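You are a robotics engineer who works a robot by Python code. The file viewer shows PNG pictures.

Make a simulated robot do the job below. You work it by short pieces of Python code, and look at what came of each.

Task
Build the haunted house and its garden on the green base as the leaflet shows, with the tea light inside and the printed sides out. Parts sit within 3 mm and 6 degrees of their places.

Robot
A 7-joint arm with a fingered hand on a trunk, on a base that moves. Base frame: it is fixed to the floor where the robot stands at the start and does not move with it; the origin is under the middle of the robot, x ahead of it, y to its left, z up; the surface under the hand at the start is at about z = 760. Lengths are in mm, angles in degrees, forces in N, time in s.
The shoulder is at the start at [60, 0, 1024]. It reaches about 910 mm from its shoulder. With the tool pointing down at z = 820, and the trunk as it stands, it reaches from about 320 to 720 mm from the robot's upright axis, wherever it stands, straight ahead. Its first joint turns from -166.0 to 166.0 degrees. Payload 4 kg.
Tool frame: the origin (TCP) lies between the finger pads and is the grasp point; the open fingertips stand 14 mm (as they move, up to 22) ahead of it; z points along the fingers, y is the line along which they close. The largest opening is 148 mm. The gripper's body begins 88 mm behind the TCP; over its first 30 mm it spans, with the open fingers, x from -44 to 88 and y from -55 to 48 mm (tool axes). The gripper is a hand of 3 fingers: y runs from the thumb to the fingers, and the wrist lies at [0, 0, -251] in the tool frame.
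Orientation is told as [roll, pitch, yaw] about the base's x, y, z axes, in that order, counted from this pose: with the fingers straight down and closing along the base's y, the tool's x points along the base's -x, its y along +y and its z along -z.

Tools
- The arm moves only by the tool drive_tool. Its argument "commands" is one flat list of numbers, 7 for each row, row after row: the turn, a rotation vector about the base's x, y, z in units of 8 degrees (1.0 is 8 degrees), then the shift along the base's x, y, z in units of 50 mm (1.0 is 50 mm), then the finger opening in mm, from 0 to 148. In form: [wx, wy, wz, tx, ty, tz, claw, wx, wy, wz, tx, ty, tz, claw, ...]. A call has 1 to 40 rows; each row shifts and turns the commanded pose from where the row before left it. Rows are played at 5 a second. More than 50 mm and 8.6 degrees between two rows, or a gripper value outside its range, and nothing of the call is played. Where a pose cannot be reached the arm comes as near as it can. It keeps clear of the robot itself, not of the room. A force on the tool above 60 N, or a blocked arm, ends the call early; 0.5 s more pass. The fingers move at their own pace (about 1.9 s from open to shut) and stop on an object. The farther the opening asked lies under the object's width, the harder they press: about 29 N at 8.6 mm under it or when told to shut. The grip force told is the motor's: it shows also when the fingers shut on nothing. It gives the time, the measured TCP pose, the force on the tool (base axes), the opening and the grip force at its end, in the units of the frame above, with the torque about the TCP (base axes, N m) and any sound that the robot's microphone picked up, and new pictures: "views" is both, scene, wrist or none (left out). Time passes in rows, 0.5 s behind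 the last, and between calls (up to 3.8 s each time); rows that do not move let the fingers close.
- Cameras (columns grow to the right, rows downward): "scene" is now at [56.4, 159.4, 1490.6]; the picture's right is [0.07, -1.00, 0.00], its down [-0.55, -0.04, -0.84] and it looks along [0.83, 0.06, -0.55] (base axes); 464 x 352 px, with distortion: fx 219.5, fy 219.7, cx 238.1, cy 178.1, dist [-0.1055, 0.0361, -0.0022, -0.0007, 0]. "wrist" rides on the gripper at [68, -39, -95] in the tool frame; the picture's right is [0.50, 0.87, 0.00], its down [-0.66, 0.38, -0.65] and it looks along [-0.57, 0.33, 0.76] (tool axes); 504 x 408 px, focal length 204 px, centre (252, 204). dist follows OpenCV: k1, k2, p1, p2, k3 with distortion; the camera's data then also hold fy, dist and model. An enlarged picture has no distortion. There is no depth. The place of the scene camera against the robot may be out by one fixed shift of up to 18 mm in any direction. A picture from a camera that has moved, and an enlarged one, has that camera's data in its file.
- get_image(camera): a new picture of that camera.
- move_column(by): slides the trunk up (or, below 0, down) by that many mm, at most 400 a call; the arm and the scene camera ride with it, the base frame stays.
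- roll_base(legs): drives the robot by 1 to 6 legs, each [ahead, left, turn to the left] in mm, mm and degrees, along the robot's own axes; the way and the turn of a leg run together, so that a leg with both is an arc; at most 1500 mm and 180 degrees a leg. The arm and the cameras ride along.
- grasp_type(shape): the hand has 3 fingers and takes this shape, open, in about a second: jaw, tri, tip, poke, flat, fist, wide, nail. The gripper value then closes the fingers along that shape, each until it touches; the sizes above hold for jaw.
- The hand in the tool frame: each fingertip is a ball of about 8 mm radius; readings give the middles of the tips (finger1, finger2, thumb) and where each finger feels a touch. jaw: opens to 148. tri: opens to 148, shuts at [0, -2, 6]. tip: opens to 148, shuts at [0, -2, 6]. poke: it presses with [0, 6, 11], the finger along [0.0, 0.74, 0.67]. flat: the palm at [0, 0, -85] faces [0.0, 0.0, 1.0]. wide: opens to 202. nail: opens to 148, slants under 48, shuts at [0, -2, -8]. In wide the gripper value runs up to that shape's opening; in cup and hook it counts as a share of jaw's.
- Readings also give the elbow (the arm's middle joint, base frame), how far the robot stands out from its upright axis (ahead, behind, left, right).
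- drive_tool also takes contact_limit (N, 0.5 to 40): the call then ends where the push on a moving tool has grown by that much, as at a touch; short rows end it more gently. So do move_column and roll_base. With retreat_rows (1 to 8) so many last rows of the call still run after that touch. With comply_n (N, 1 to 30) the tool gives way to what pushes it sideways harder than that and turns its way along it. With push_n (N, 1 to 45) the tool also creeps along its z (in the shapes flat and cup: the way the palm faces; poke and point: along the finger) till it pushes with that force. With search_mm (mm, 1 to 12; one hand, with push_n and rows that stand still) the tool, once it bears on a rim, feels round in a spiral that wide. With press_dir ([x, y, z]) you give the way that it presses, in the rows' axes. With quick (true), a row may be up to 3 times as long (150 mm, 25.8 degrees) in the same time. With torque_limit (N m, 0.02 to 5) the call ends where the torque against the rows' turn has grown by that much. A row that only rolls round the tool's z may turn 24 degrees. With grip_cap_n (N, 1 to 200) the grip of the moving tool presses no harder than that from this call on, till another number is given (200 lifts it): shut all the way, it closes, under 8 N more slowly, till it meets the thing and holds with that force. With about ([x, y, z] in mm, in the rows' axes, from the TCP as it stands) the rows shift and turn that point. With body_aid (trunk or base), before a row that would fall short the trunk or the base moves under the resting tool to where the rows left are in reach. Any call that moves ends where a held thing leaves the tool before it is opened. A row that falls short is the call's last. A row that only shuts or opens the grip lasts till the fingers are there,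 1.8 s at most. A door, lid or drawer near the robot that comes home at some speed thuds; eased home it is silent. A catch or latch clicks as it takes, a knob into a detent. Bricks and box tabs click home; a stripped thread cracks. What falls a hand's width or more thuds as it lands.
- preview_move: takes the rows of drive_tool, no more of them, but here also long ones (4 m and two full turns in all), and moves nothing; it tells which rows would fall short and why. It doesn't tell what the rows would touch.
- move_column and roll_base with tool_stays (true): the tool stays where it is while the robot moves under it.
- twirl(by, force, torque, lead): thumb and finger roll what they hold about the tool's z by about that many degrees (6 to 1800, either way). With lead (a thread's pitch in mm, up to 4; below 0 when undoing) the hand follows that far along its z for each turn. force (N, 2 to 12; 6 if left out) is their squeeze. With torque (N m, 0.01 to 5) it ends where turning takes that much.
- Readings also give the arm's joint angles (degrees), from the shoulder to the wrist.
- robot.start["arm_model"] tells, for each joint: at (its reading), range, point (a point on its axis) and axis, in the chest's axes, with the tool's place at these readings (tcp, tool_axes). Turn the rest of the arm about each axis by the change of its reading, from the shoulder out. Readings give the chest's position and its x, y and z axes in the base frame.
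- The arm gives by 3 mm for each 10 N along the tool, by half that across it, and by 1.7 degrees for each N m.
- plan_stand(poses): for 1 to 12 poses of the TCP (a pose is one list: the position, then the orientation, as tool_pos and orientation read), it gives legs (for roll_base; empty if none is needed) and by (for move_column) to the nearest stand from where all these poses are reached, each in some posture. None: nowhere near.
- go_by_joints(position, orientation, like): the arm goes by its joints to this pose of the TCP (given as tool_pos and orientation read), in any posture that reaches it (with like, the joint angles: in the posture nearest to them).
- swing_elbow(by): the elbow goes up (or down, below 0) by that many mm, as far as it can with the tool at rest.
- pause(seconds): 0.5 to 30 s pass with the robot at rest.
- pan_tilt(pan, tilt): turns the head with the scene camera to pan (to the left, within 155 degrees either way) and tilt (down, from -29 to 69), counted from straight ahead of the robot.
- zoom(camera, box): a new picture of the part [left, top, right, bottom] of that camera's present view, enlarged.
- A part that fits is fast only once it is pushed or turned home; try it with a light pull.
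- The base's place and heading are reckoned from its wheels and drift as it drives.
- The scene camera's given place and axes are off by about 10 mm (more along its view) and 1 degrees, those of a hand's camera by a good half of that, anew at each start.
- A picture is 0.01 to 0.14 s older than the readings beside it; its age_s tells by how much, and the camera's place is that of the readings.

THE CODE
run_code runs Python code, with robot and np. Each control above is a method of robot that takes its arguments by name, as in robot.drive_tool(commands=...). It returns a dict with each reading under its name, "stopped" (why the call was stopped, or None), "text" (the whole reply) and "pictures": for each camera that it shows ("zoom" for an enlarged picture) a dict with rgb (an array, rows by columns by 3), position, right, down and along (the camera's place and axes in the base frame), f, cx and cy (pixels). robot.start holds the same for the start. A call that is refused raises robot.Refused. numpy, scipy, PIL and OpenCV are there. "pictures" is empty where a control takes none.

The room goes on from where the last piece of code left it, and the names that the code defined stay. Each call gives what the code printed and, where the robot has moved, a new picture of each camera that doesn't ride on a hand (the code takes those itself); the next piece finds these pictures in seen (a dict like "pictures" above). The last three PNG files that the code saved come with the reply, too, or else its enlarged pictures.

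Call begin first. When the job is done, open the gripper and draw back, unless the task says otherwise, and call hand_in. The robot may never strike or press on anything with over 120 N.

Request:
begin()

```text
The code runs in /workdir/runs/start0.
t: 0.0
tool_pos: [423.5, -374.2, 997.9]
orientation: [-0.1, 0.0, 0.0]
force: [-0.5, -0.8, -0.7]
torque: [0.0, -0.01, 0.0]
opening: 147.9
finger_force: 0.2
shape: jaw
fingertips: [[70.7, 41.5, 5.8], [-70.8, 41.1, 6.5], [0.3, -81.4, 5.7]]
joint angles: [56.1, 30.7, 15.9, 75.1, -8.3, 75.3, -130.2]
elbow: [181.2, -163.8, 1296.5]
trunk travel left (down, up): [-459.0, 131.0]
robot x, y, heading: [-0.3, 3.9, -0.2]
stands out: [506.0, 285.0, 333.0, 465.0]
chest position: [0.1, -0.1, 1024.2]
chest axes: [[1.0, 0.0, 0.0], [0.0, 1.0, 0.0], [0.0, 0.0, 1.0]]
head pan, tilt: [4.2, 33.2]
at 0 s; pictures: scene
```

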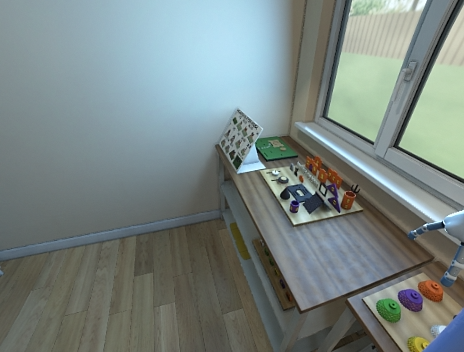

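```python
print({k:v for k,v in robot.start.items() if k not in('pictures','text')})
p=robot.start['pictures']
print(p.keys())
for k,v in p['scene'].items():
    if k!='rgb': print(k,v)
r=robot.zoom(camera='scene',box=[205,95,375,235])
print(r['text'])
r=robot.zoom(camera='scene',box=[210,100,305,180])
```

```text
{'stopped': None, 't': 0.0, 'tool_pos': [423.5, -374.2, 997.9], 'orientation': [-0.1, 0.0, 0.0], 'force': [-0.5, -0.8, -0.7], 'torque': [0.0, -0.01, 0.0], 'opening': 147.9, 'finger_force': 0.2, 'shape': 'jaw', 'fingertips': [[70.7, 41.5, 5.8], [-70.8, 41.1, 6.5], [0.3, -81.4, 5.7]], 'joint angles': [56.1, 30.7, 15.9, 75.1, -8.3, 75.3, -130.2], 'elbow': [181.2, -163.8, 1296.5], 'trunk travel left (down, up)': [-459.0, 131.0], 'robot x, y, heading': [-0.3, 3.9, -0.2], 'stands out': [506.0, 285.0, 333.0, 465.0], 'chest position': [0.1, -0.1, 1024.2], 'chest axes': [[1.0, 0.0, 0.0], [0.0, 1.0, 0.0], [0.0, 0.0, 1.0]], 'head pan, tilt': [4.2, 33.2], 'arm_model': {'at': [56.1, 30.74, 15.89, 75.12, -8.31, 75.26, -130.22], 'range': [[-164.0, 164.0], [-84.0, 118.0], [-147.0, 147.0], [2.0, 147.0], [-164.0, 164.0], [-115.0, 115.0], [-172.0, 172.0]], 'point': [[60.0, 0.0, -161.7], [60.0, 0.0, 0.2], [88.7, -42.8, 87.0], [181.0, -162.2, 271.6], [261.1, -236.8, 280.2], [423.4, -374.2, 224.3], [423.5, -374.2, 154.3]], 'axis': [[0.0, 0.0, -1.0], [0.83, 0.5577, 0.0], [0.285, -0.4243, 0.8595], [0.6671, 0.7317, 0.14], [0.7384, -0.6245, -0.2543], [0.6458, 0.7635, 0.0001], [0.0001, 0.0, -1.0]], 'slides': [False, False, False, False, False, False, False], 'tcp': [423.5, -374.2, -26.4], 'tool_axes': [[-1.0, 0.0002, -0.0001], [0.0002, 1.0, 0.0], [0.0001, 0.0, -1.0]]}}
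dict_keys(['scene', 'wrist'])
position [  56.4  159.4 1490.6]
right [ 0.0727 -0.9974  0.    ]
down [-0.5464 -0.0398 -0.8366]
along [ 0.8344  0.0608 -0.5478]
f 219.5
cx 238.1
cy 178.1
fy 219.7
dist [-0.1055  0.0361 -0.0022 -0.0007  0.    ]
model radial
age_s 0.035
2.41 times; it has an f, cx and cy of its own
at 0 s; pictures: 002_zoom.png, 003_zoom.png
```

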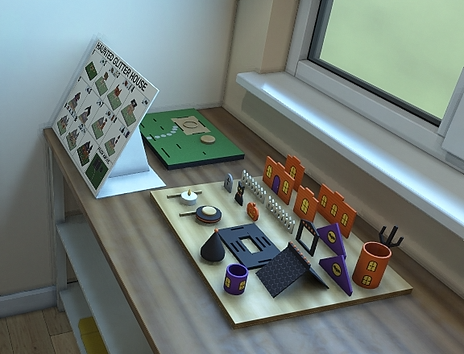

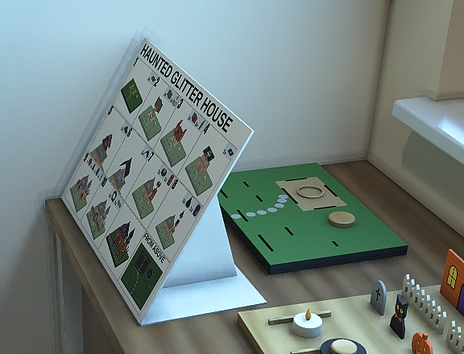

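```python
import cv2, numpy as np
from PIL import Image
from scipy.spatial.transform import Rotation as Rot
np.set_printoptions(precision=1,suppress=True,linewidth=150)
def ray(p,u,v):
    fx=p['f']; fy=p.get('fy',fx) or fx
    d=p.get('dist',None)
    if d is not None and np.any(np.array(d)!=0):
        K=np.array([[fx,0,p['cx']],[0,fy,p['cy']],[0,0,1]])
        x,y=cv2.undistortPointsIter(np.array([[[u,v]]],float),K,np.array(d,float),None,None,(3,100,1e-8))[0,0]
    else:
        x=(u-p['cx'])/fx; y=(v-p['cy'])/fy
    r=np.array(p['along'])+x*np.array(p['right'])+y*np.array(p['down'])
    return np.array(p['position'],float), r/np.linalg.norm(r)
def hit(p,u,v,z):
    o,r=ray(p,u,v); return o+r*(z-o[2])/r[2]
def proj(p,P):
    P=np.atleast_2d(np.array(P,float))-np.array(p['position'])
    x=P@np.array(p['right']);y=P@np.array(p['down']);z=P@np.array(p['along'])
    x=x/z;y=y/z
    d=p.get('dist',None)
    if d is not None:
        k1,k2,p1,p2,k3=d; r2=x*x+y*y; s=1+k1*r2+k2*r2*r2+k3*r2**3
        x,y=x*s+2*p1*x*y+p2*(r2+2*x*x), y*s+p1*(r2+2*y*y)+2*p2*x*y
    return np.stack([p['cx']+p['f']*x,p['cy']+(p.get('fy',None) or p['f'])*y],1)
def save(p,name,s=1):
    im=Image.fromarray(p['rgb'] if isinstance(p,dict) else p)
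    if s!=1: im=im.resize((int(im.width*s),int(im.height*s)),Image.LANCZOS)
    im.save(name+'.png')
ps=robot.start['pictures']['scene']
for n,uv in dict(t1=(301,313),t2=(433,259),t3=(215,145),t4=(288,135),tr1=(294,226),tr2=(363,209),tr3=(260,172),b1=(267,161),b2=(298,156),b3=(279,137),l1=(237,174)).items(): print(n,hit(ps,*uv,760))
save(robot.start['pictures']['wrist'],'w0')
a=robot.pan_tilt(pan=-50,tilt=45)['pictures']['scene']
b=robot.pan_tilt(pan=70,tilt=40)['pictures']['scene']
save(np.hstack([a['rgb'],b['rgb']]),'look',1.5)
r=robot.pan_tilt(pan=0,tilt=45)
```

```text
t1 [394.4 -18.8 760. ]
t2 [ 623.4 -596.4  760. ]
t3 [1632.5  457.6  760. ]
t4 [1888.9 -146.6  760. ]
tr1 [786.5 -45.4 760. ]
tr2 [ 925.  -422.2  760. ]
tr3 [1249.8  106.9  760. ]
b1 [1398.7   56.8  760. ]
b2 [1491.8 -171.6  760. ]
b3 [1836.   -63.1  760. ]
l1 [1215.4  250.7  760. ]
at 6 s; pictures: scene, w0.png, look.png
```

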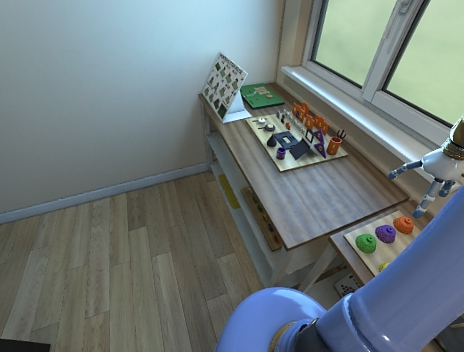

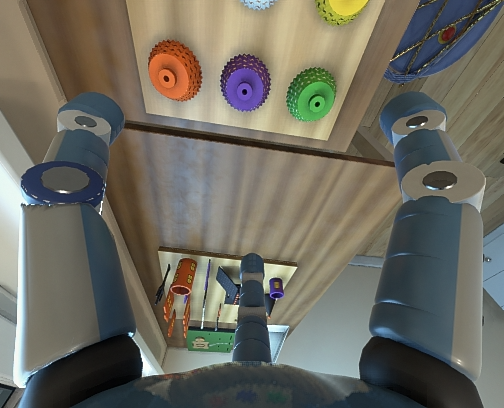

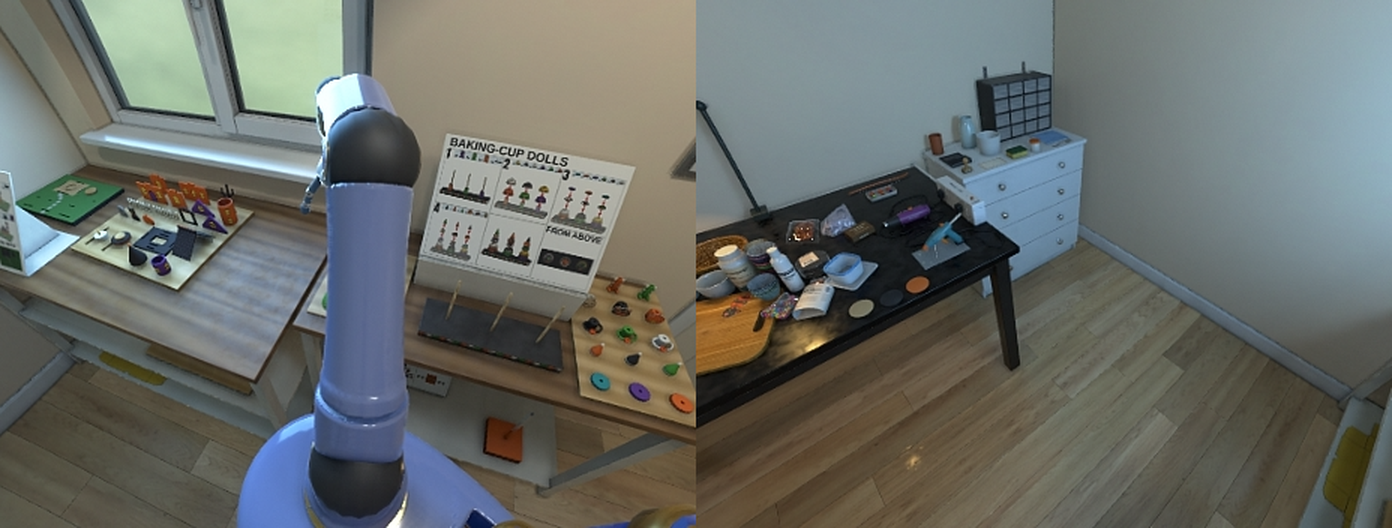

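```python
for n,uv in dict(w1=(0,261),w2=(110,239),w3=(220,217)).items(): print(n,hit(ps,*uv,0))
a=robot.pan_tilt(pan=20,tilt=69)['pictures']['scene']
b=robot.pan_tilt(pan=130,tilt=60)['pictures']['scene']
c=robot.pan_tilt(pan=45,tilt=35)['pictures']['scene']
d=robot.pan_tilt(pan=-5,tilt=35)['pictures']['scene']
save(np.vstack([np.hstack([a['rgb'],b['rgb']]),np.hstack([c['rgb'],d['rgb']])]),'look',1.5)
```

```text
w1 [ 930.6 2188.3    0. ]
w2 [1247.6 1396.1    0. ]
w3 [1620.7  451.1    0. ]
at 13 s; pictures: scene, look.png
```

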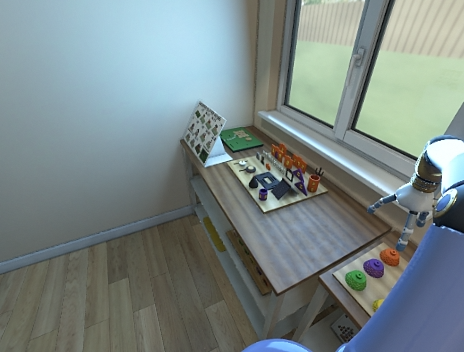

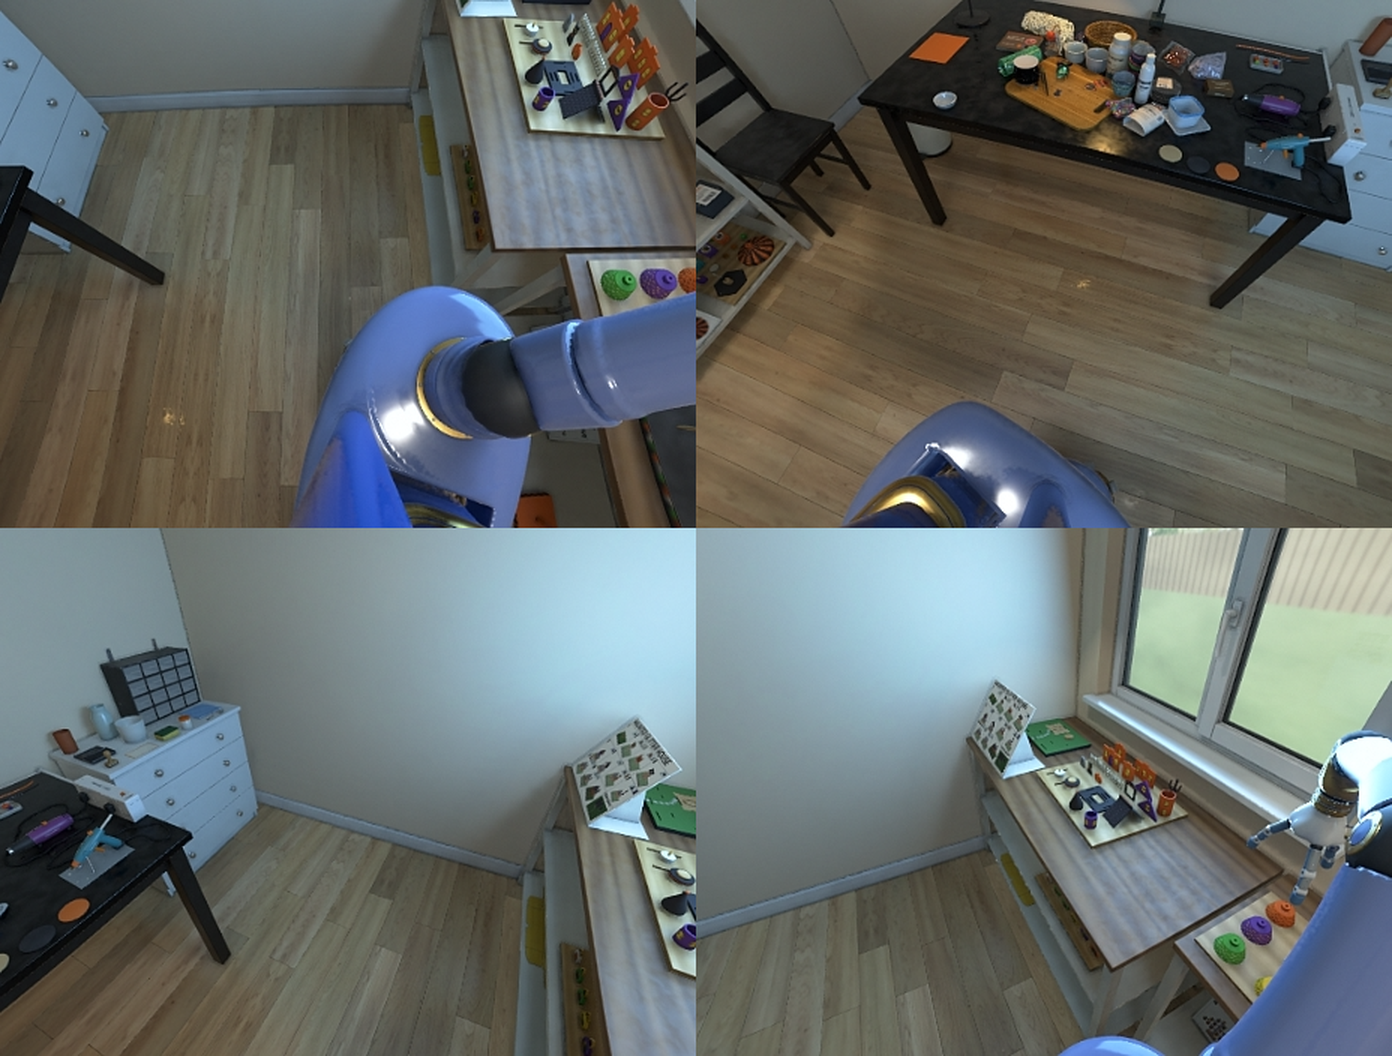

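```python
R0=np.diag([-1.,1,-1])
def o2R(o): return Rot.from_euler('xyz',o,degrees=True).as_matrix()@R0
def R2o(R): return Rot.from_matrix(R@R0).as_euler('xyz',degrees=True)
S={'last':robot.start,'open':148.}
def upd(r):
    if 'tool_pos' in r: S['last']=r
    return r
def pose(): return np.array(S['last']['tool_pos'],float), o2R(S['last']['orientation'])
def brief(r=None):
    r=r or S['last']
    print('t',r['t'],'pos',r['tool_pos'],'ori',r['orientation'],'F',r['force'],'T',r.get('torque'),'open',r['opening'],'grip',r['finger_force'],'stop',r['stopped'], {k:r[k] for k in r if 'sound' in k or 'touch' in k or 'heard' in k})
def mkrows(p0,Ra,p1,Rb,op,step=40,astep=7):
    d=np.array(p1,float)-p0; rv=Rot.from_matrix(Rb@Ra.T).as_rotvec(degrees=True)
    n=int(max(1,np.ceil(np.linalg.norm(d)/step),np.ceil(np.linalg.norm(rv)/astep)))
    return [list(rv/n/8)+list(d/n/50)+[op] for _ in range(n)]
def drive(rows,**k):
    r=None
    for i in range(0,len(rows),40):
        r=upd(robot.drive_tool(commands=[float(x) for row in rows[i:i+40] for x in row],**k))
        if r['stopped']: break
    return r
def goto(p=None,R=None,op=None,step=40,astep=7,quiet=False,**k):
    p0,Ra=pose()
    if p is None: p=p0
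    if R is None: R=Ra
    if op is None: op=S['open']
    S['open']=op
    r=drive(mkrows(p0,Ra,p,R,op,step,astep),**k)
    if not quiet or r['stopped']: brief(r)
    return r
def prev(p,R):
    p0,Ra=pose()
    rv=Rot.from_matrix(R@Ra.T).as_rotvec(degrees=True)
    r=robot.preview_move(commands=[float(x) for x in list(rv/8)+list((np.array(p)-p0)/50)+[S['open']]])
    print(r['text']); return r
prev([330,-250,1200],o2R([0,0,0]))
r=upd(robot.move_column(by=120)); print(r['text'])
```

```text
every row is in reach
fingertips at the last pose, as now bent (base frame): [[259.0, -209.0, 1194.0], [401.0, -209.0, 1194.0], [330.0, -332.0, 1194.0]]
t: 15.0
tool_pos: [423.5, -373.6, 1117.1]
orientation: [-0.1, 0.0, 0.0]
force: [-0.5, -0.7, 0.9]
torque: [0.02, 0.05, 0.01]
opening: 147.9
finger_force: 0.1
shape: jaw
fingertips: [[70.7, 41.5, 5.8], [-70.8, 41.1, 6.5], [0.3, -81.4, 5.7]]
joint angles: [56.2, 30.8, 16.0, 75.0, -8.4, 75.3, -130.1]
elbow: [179.2, -162.0, 1413.5]
trunk travel left (down, up): [-579.0, 11.0]
robot x, y, heading: [-0.3, 3.9, -0.2]
stands out: [507.0, 285.0, 327.0, 465.0]
chest position: [0.5, -0.0, 1144.2]
chest axes: [[1.0, 0.0, 0.0], [0.0, 1.0, 0.0], [0.0, 0.0, 1.0]]
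head pan, tilt: [-5.0, 35.0]
at 15 s; pictures: scene
```

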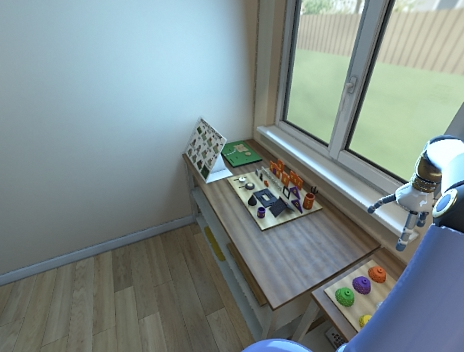

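```python
r=upd(robot.roll_base(legs=[[30,320,0],[850,480,0],[0,0,-68.4]])); print(r['text'])
r=upd(robot.pan_tilt(pan=10,tilt=42)); 
save(r['pictures']['scene'],'look',2)
```

```text
t: 26.3
tool_pos: [695.1, 278.5, 1116.7]
orientation: [0.1, 0.0, -68.8]
force: [-0.1, -0.8, -0.2]
torque: [0.01, 0.02, 0.01]
opening: 147.9
finger_force: 0.0
shape: jaw
fingertips: [[70.7, 41.5, 5.8], [-70.8, 41.1, 6.5], [0.3, -81.4, 5.7]]
joint angles: [56.2, 30.8, 16.0, 75.0, -8.4, 75.3, -130.2]
elbow: [805.0, 578.6, 1416.7]
trunk travel left (down, up): [-579.0, 11.0]
robot x, y, heading: [893.7, 809.8, -69.0]
stands out: [506.0, 325.0, 327.0, 465.0]
chest position: [891.2, 809.5, 1143.1]
chest axes: [[0.3606, -0.9327, 0.0], [0.9327, 0.3606, 0.0002], [-0.0002, -0.0001, 1.0]]
head pan, tilt: [-5.0, 35.0]
at 27 s; pictures: scene, look.png
```

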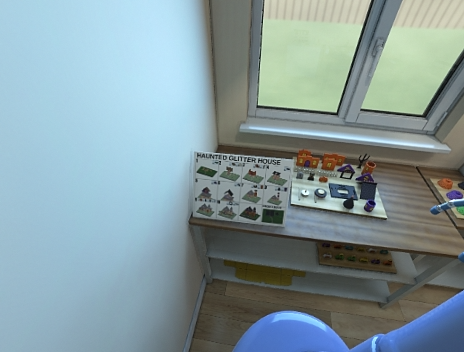

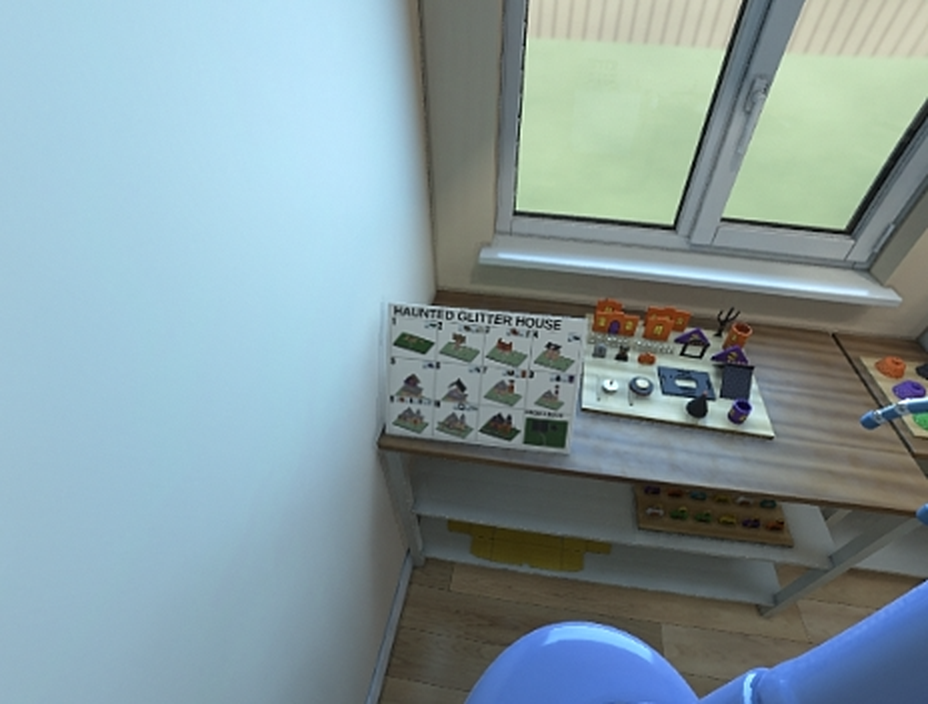

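```python
r=upd(robot.move_column(by=-300,tool_stays=True)); brief()
r=upd(robot.pan_tilt(pan=8,tilt=30)); pl=r['pictures']['scene']
save(pl,'look',2)
```

```text
t 30.4 pos [695.8, 278.0, 1117.5] ori [0.0, 0.0, -68.8] F [-0.7, 0.0, -0.6] T [-0.02, 0.03, -0.02] open 147.9 grip 0.0 stop None {}
at 31 s; pictures: scene, look.png
```

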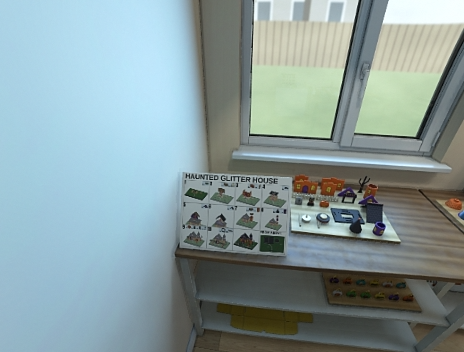

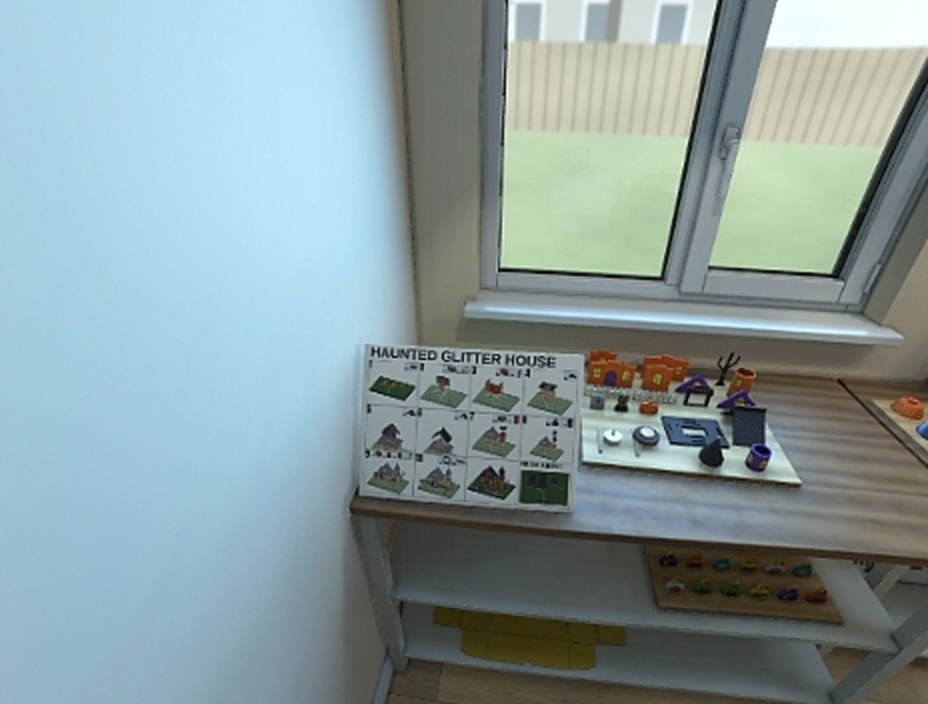

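```python
print(hit(pl,175,252,760),hit(pl,460,281,760),hit(pl,194,336,0))
r=upd(robot.roll_base(legs=[[170,60,0]])); print(r['text'])
r=upd(robot.pan_tilt(pan=3,tilt=38)); pl=r['pictures']['scene']
save(pl,'look',2)
```

```text
[1588.6  410.9  760. ] [579.7  25.7 760. ] [1599.5  412.3    0. ]
t: 33.5
tool_pos: [808.6, 141.1, 1117.3]
orientation: [0.1, 0.0, -69.0]
force: [0.3, -0.7, 0.1]
torque: [-0.01, 0.0, 0.01]
opening: 147.9
finger_force: 0.2
shape: jaw
fingertips: [[70.7, 41.5, 5.8], [-70.8, 41.1, 6.5], [0.3, -81.4, 5.7]]
joint angles: [52.0, 35.9, 16.1, 37.2, -9.8, 107.8, -131.9]
elbow: [917.9, 417.9, 1233.6]
trunk travel left (down, up): [-418.0, 172.0]
robot x, y, heading: [1006.5, 671.8, -69.3]
stands out: [507.0, 324.0, 335.0, 465.0]
chest position: [1006.5, 670.7, 982.3]
chest axes: [[0.3565, -0.9343, -0.0002], [0.9343, 0.3565, 0.0], [0.0001, -0.0002, 1.0]]
head pan, tilt: [8.0, 29.9]
at 35 s; pictures: scene, look.png
```

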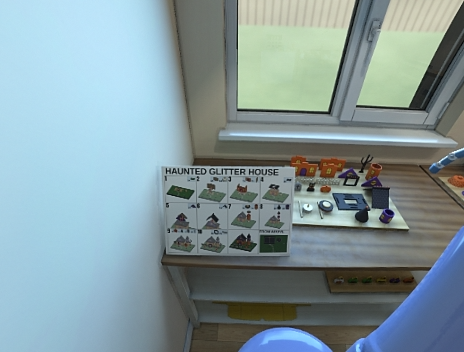

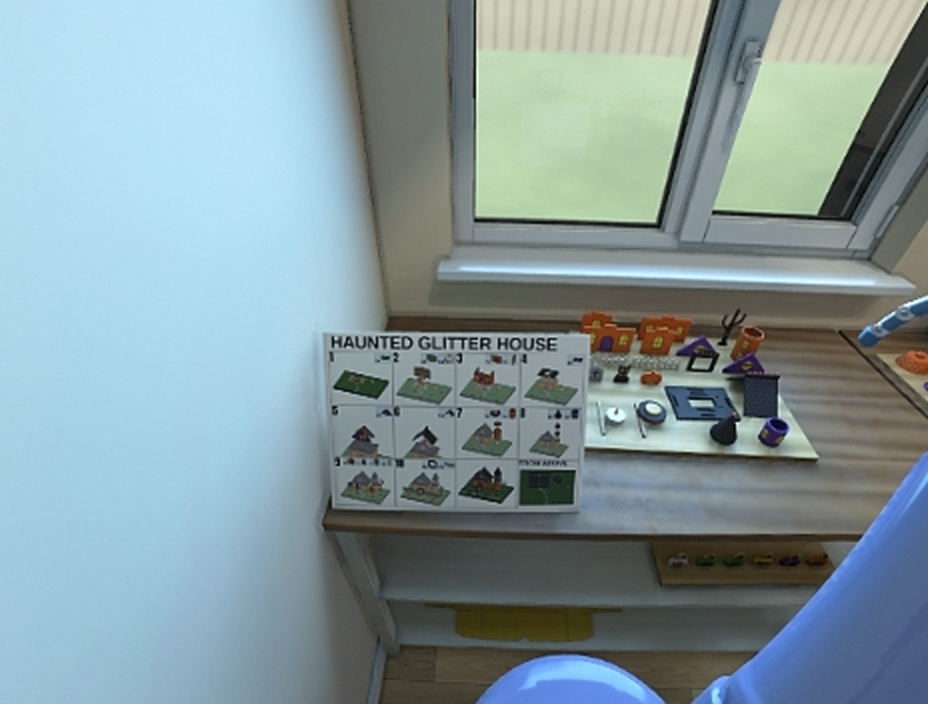

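```python
def Z(cam,box):
    r=robot.zoom(camera=cam,box=[float(b) for b in box]); return r['pictures']['zoom']
def Zc(cam,u,v,w):
    h=w*(352/464 if cam=='scene' else 408/504)
    return Z(cam,[u-w/2,v-h/2,u+w/2,v+h/2])
for i,y in enumerate([189,216,243]):
    ims=[Z('scene',[x-34,y-26,x+34,y+26])['rgb'] for x in (197,259)]
    ims=[im[70:-70] for im in ims]
    save(np.hstack(ims),f'leaf{i}',2)
```

```text
at 35 s; pictures: leaf0.png, leaf1.png, leaf2.png
```

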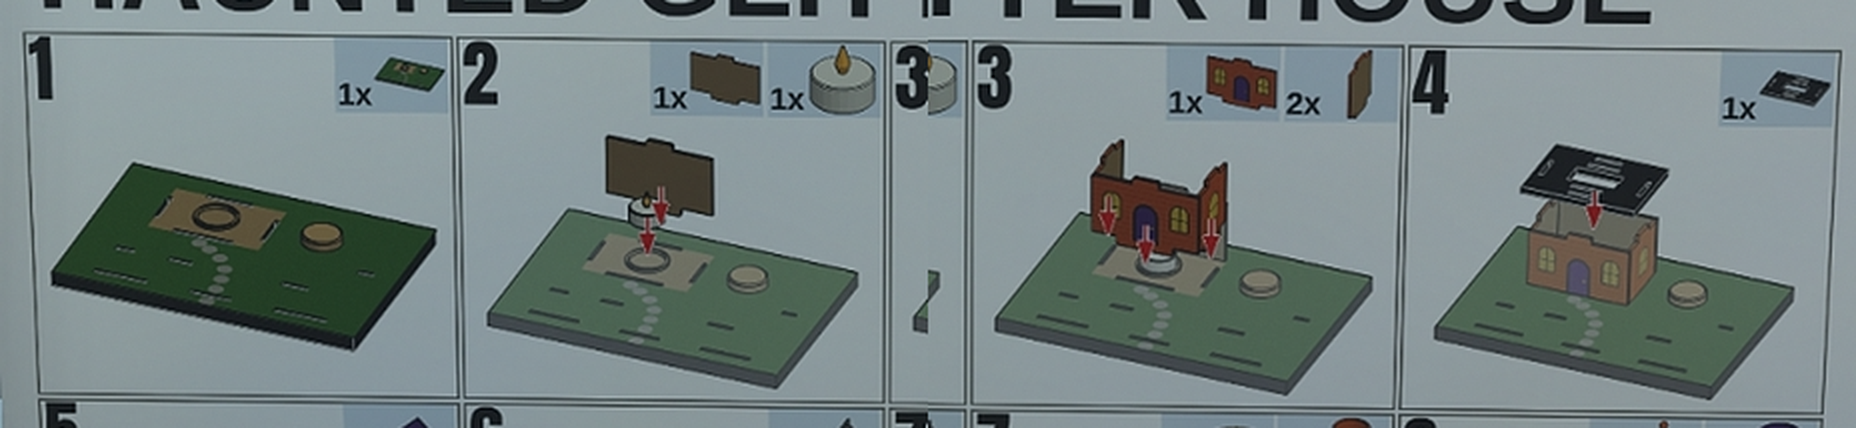

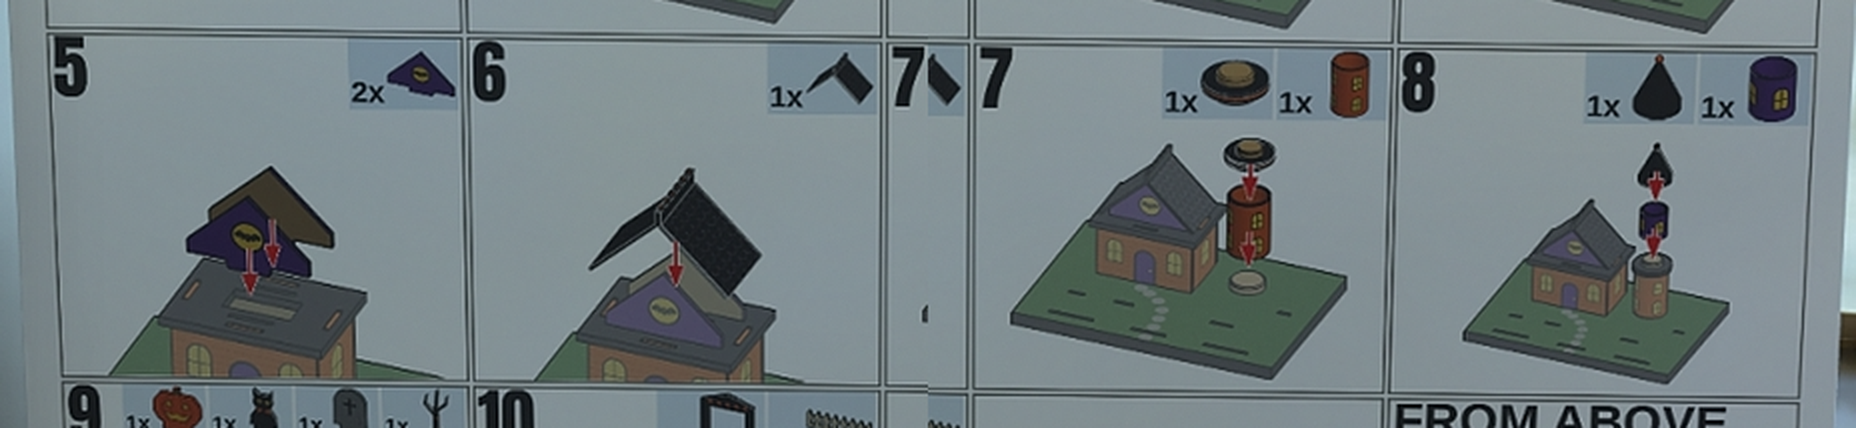

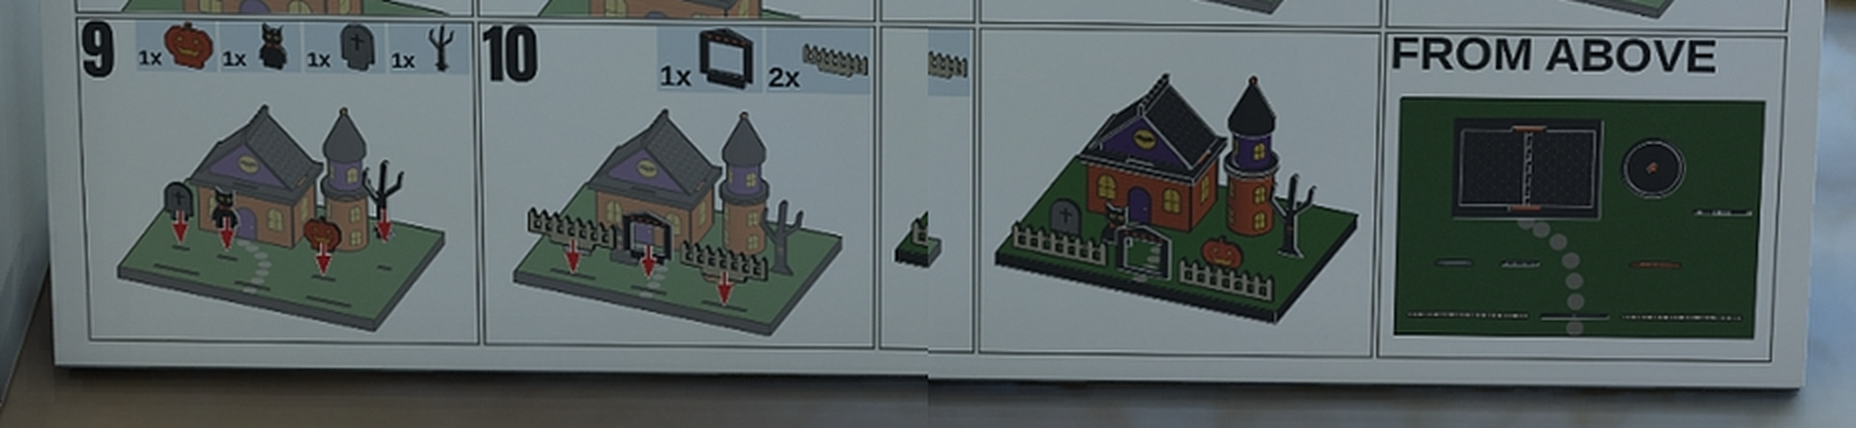

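```python
def mont(boxes,name,cam='scene',s=1.5,cols=3):
    ims=[Zc(cam,*b)['rgb'] for b in boxes]
    while len(ims)%cols: ims.append(np.zeros_like(ims[0]))
    im=np.vstack([np.hstack(ims[i:i+cols]) for i in range(0,len(ims),cols)])
    save(im,name,s)
mont([(243,243,34),(273,243,34),(243,216,34),(274,216,34)],'m1',s=1.8,cols=2)
mont([(244,189,34),(276,190,34),(181,216,34),(212,216,34)],'m2',s=1.8,cols=2)
mont([(182,241,34),(213,242,34),(180,189,34),(212,189,34)],'m3',s=1.8,cols=2)
```

```text
at 35 s; pictures: m1.png, m2.png, m3.png
```

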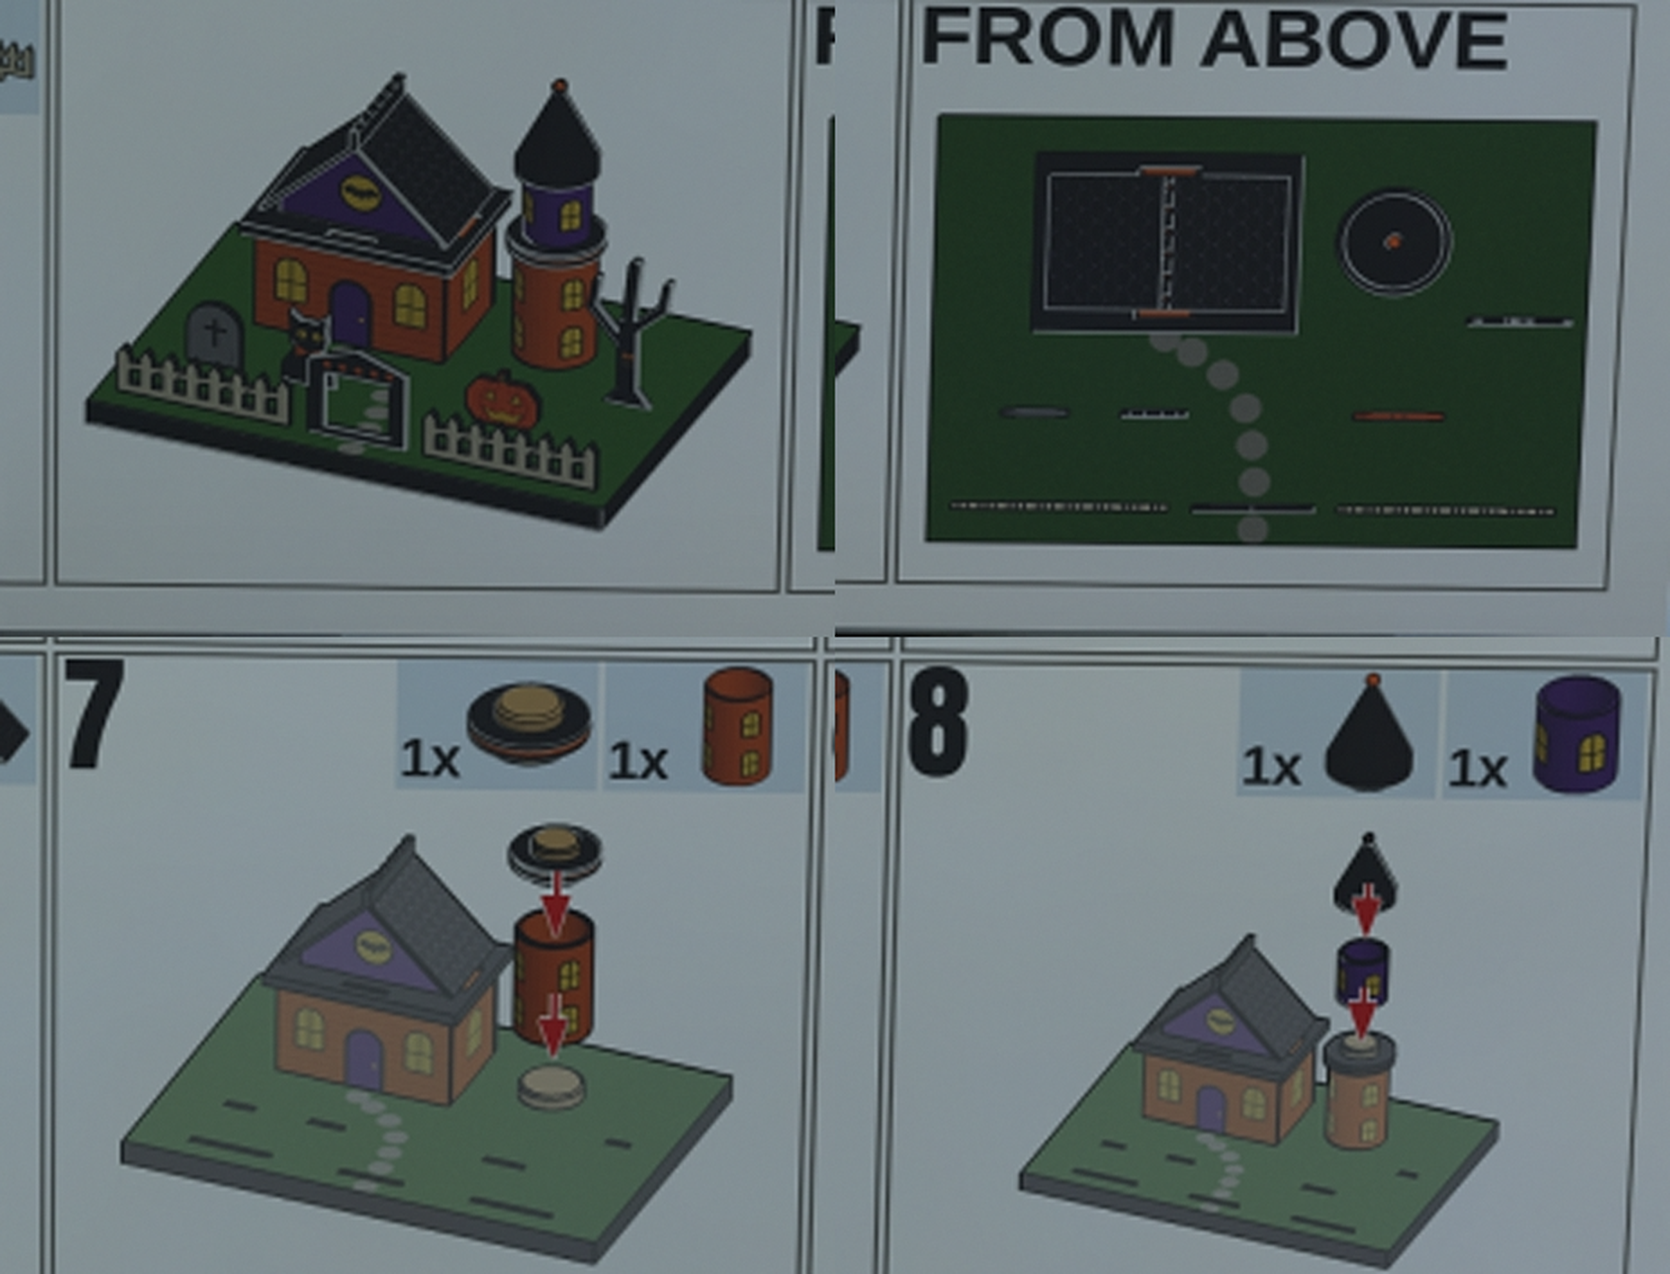

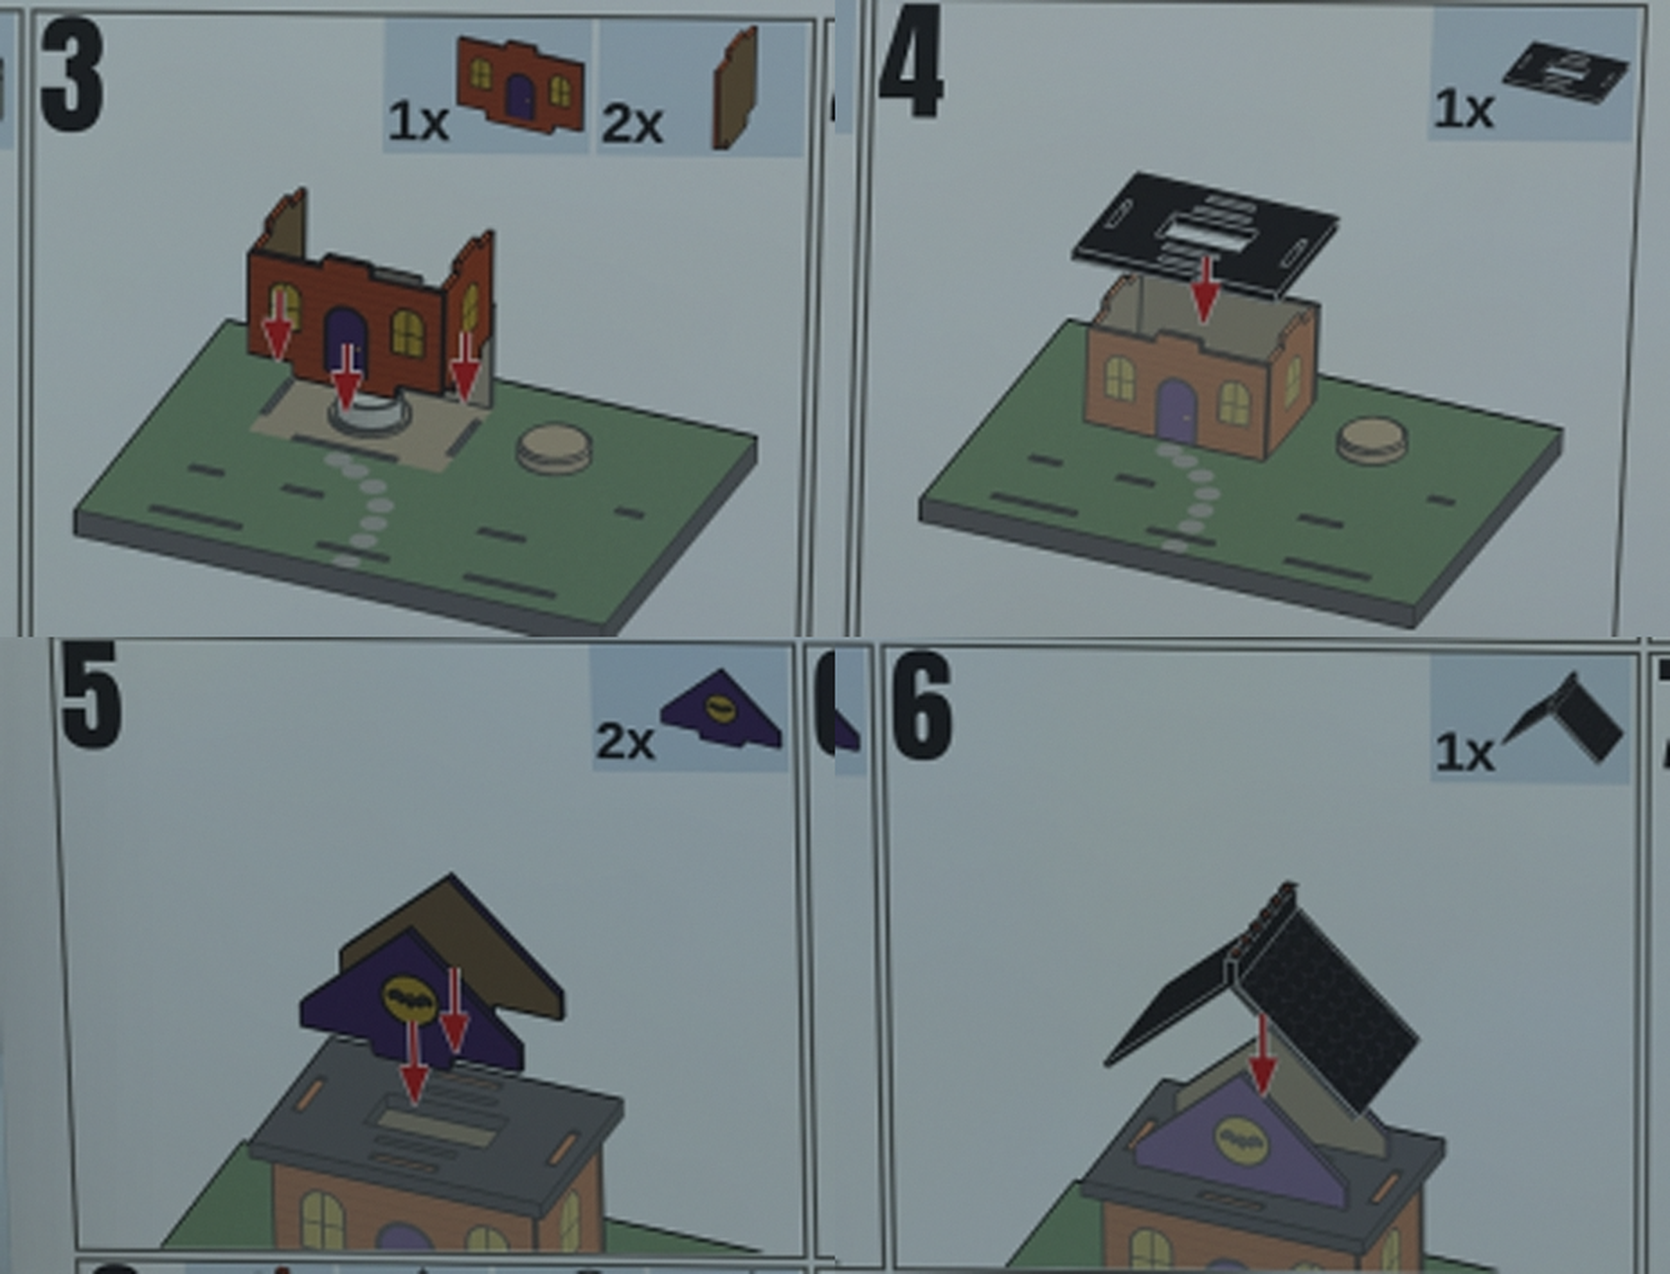

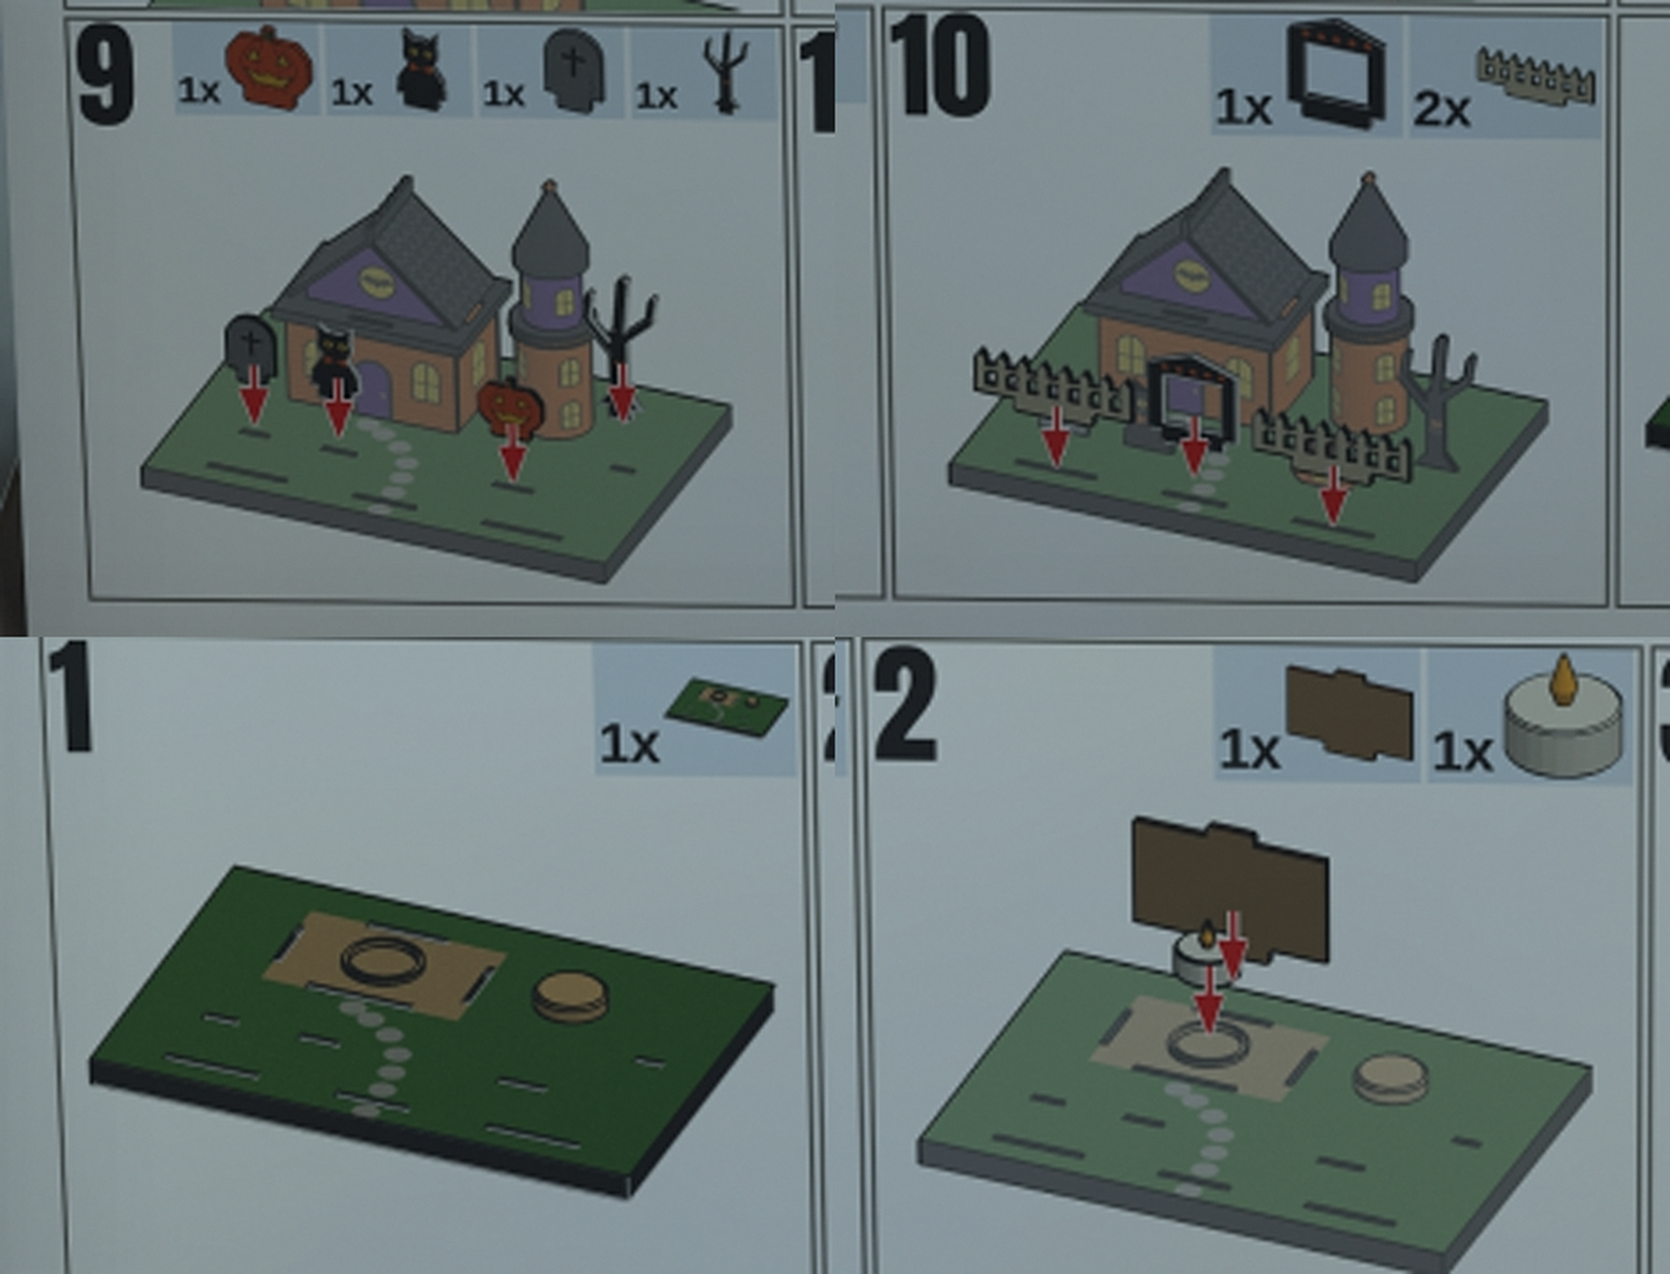

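```python
r=upd(robot.move_column(by=170)); brief(); print(r['trunk travel left (down, up)'], r['stands out'])
r=upd(robot.pan_tilt(pan=-12,tilt=45)); pl=r['pictures']['scene']
save(pl,'look',2)
```

```text
t 37.3 pos [808.1, 141.3, 1286.6] ori [0.1, 0.0, -69.0] F [0.1, -0.2, 0.0] T [0.01, -0.01, -0.03] open 147.9 grip 0.1 stop None {}
[-588.0, 2.0] [507.0, 323.0, 332.0, 465.0]
at 38 s; pictures: scene, look.png
```

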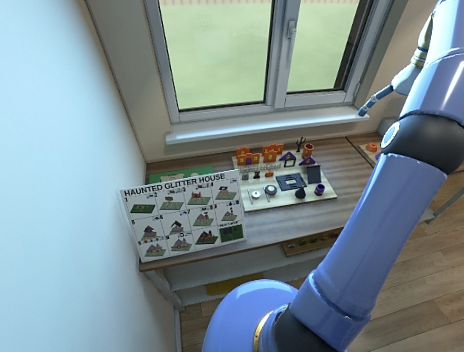

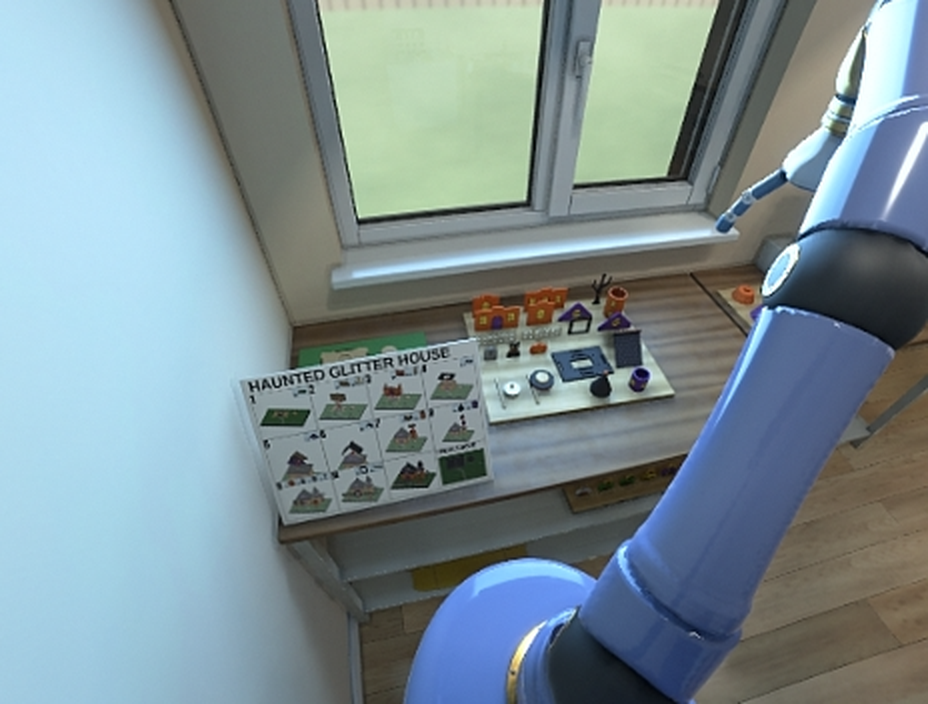

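```python
TH=-69.1; TO=np.array([1588.6,410.9,0]); RT=Rot.from_euler('z',TH,degrees=True).as_matrix()
def w2t(P): return (np.array(P,float)-TO)@RT
def t2w(P): return np.array(P,float)@RT.T+TO
for n,(uv,z) in dict(fl=((139,270),760),bl=((146,163),760),br=((346,136),760),gbl=((149.5,174),775),gbr=((213,166),775),trfr=((338,197),770),trbl=((231.5,157),770),leafbr=((247,241),760),leafbl=((141,262),760)).items(): print(n,w2t(hit(pl,*uv,z)))
print(w2t([1006.5,671.8,0]))
mont([(255,160,56),(300,155,56),(258,190,56),(305,185,56)],'m1',s=1.8,cols=2)
```

```text
fl [ -6.8 -11.8 760. ]
bl [644.5   9.6 760. ]
br [  654.9 -1308.4   760. ]
gbl [526.1 -23.9 775. ]
gbr [ 517.9 -374.5  775. ]
trfr [ 164.6 -954.8  770. ]
trbl [ 579.7 -491.7  770. ]
leafbr [  34.7 -454.3  760. ]
leafbl [ 25.6 -17.2 760. ]
[-451.4 -450.7    0. ]
at 38 s; pictures: m1.png
```

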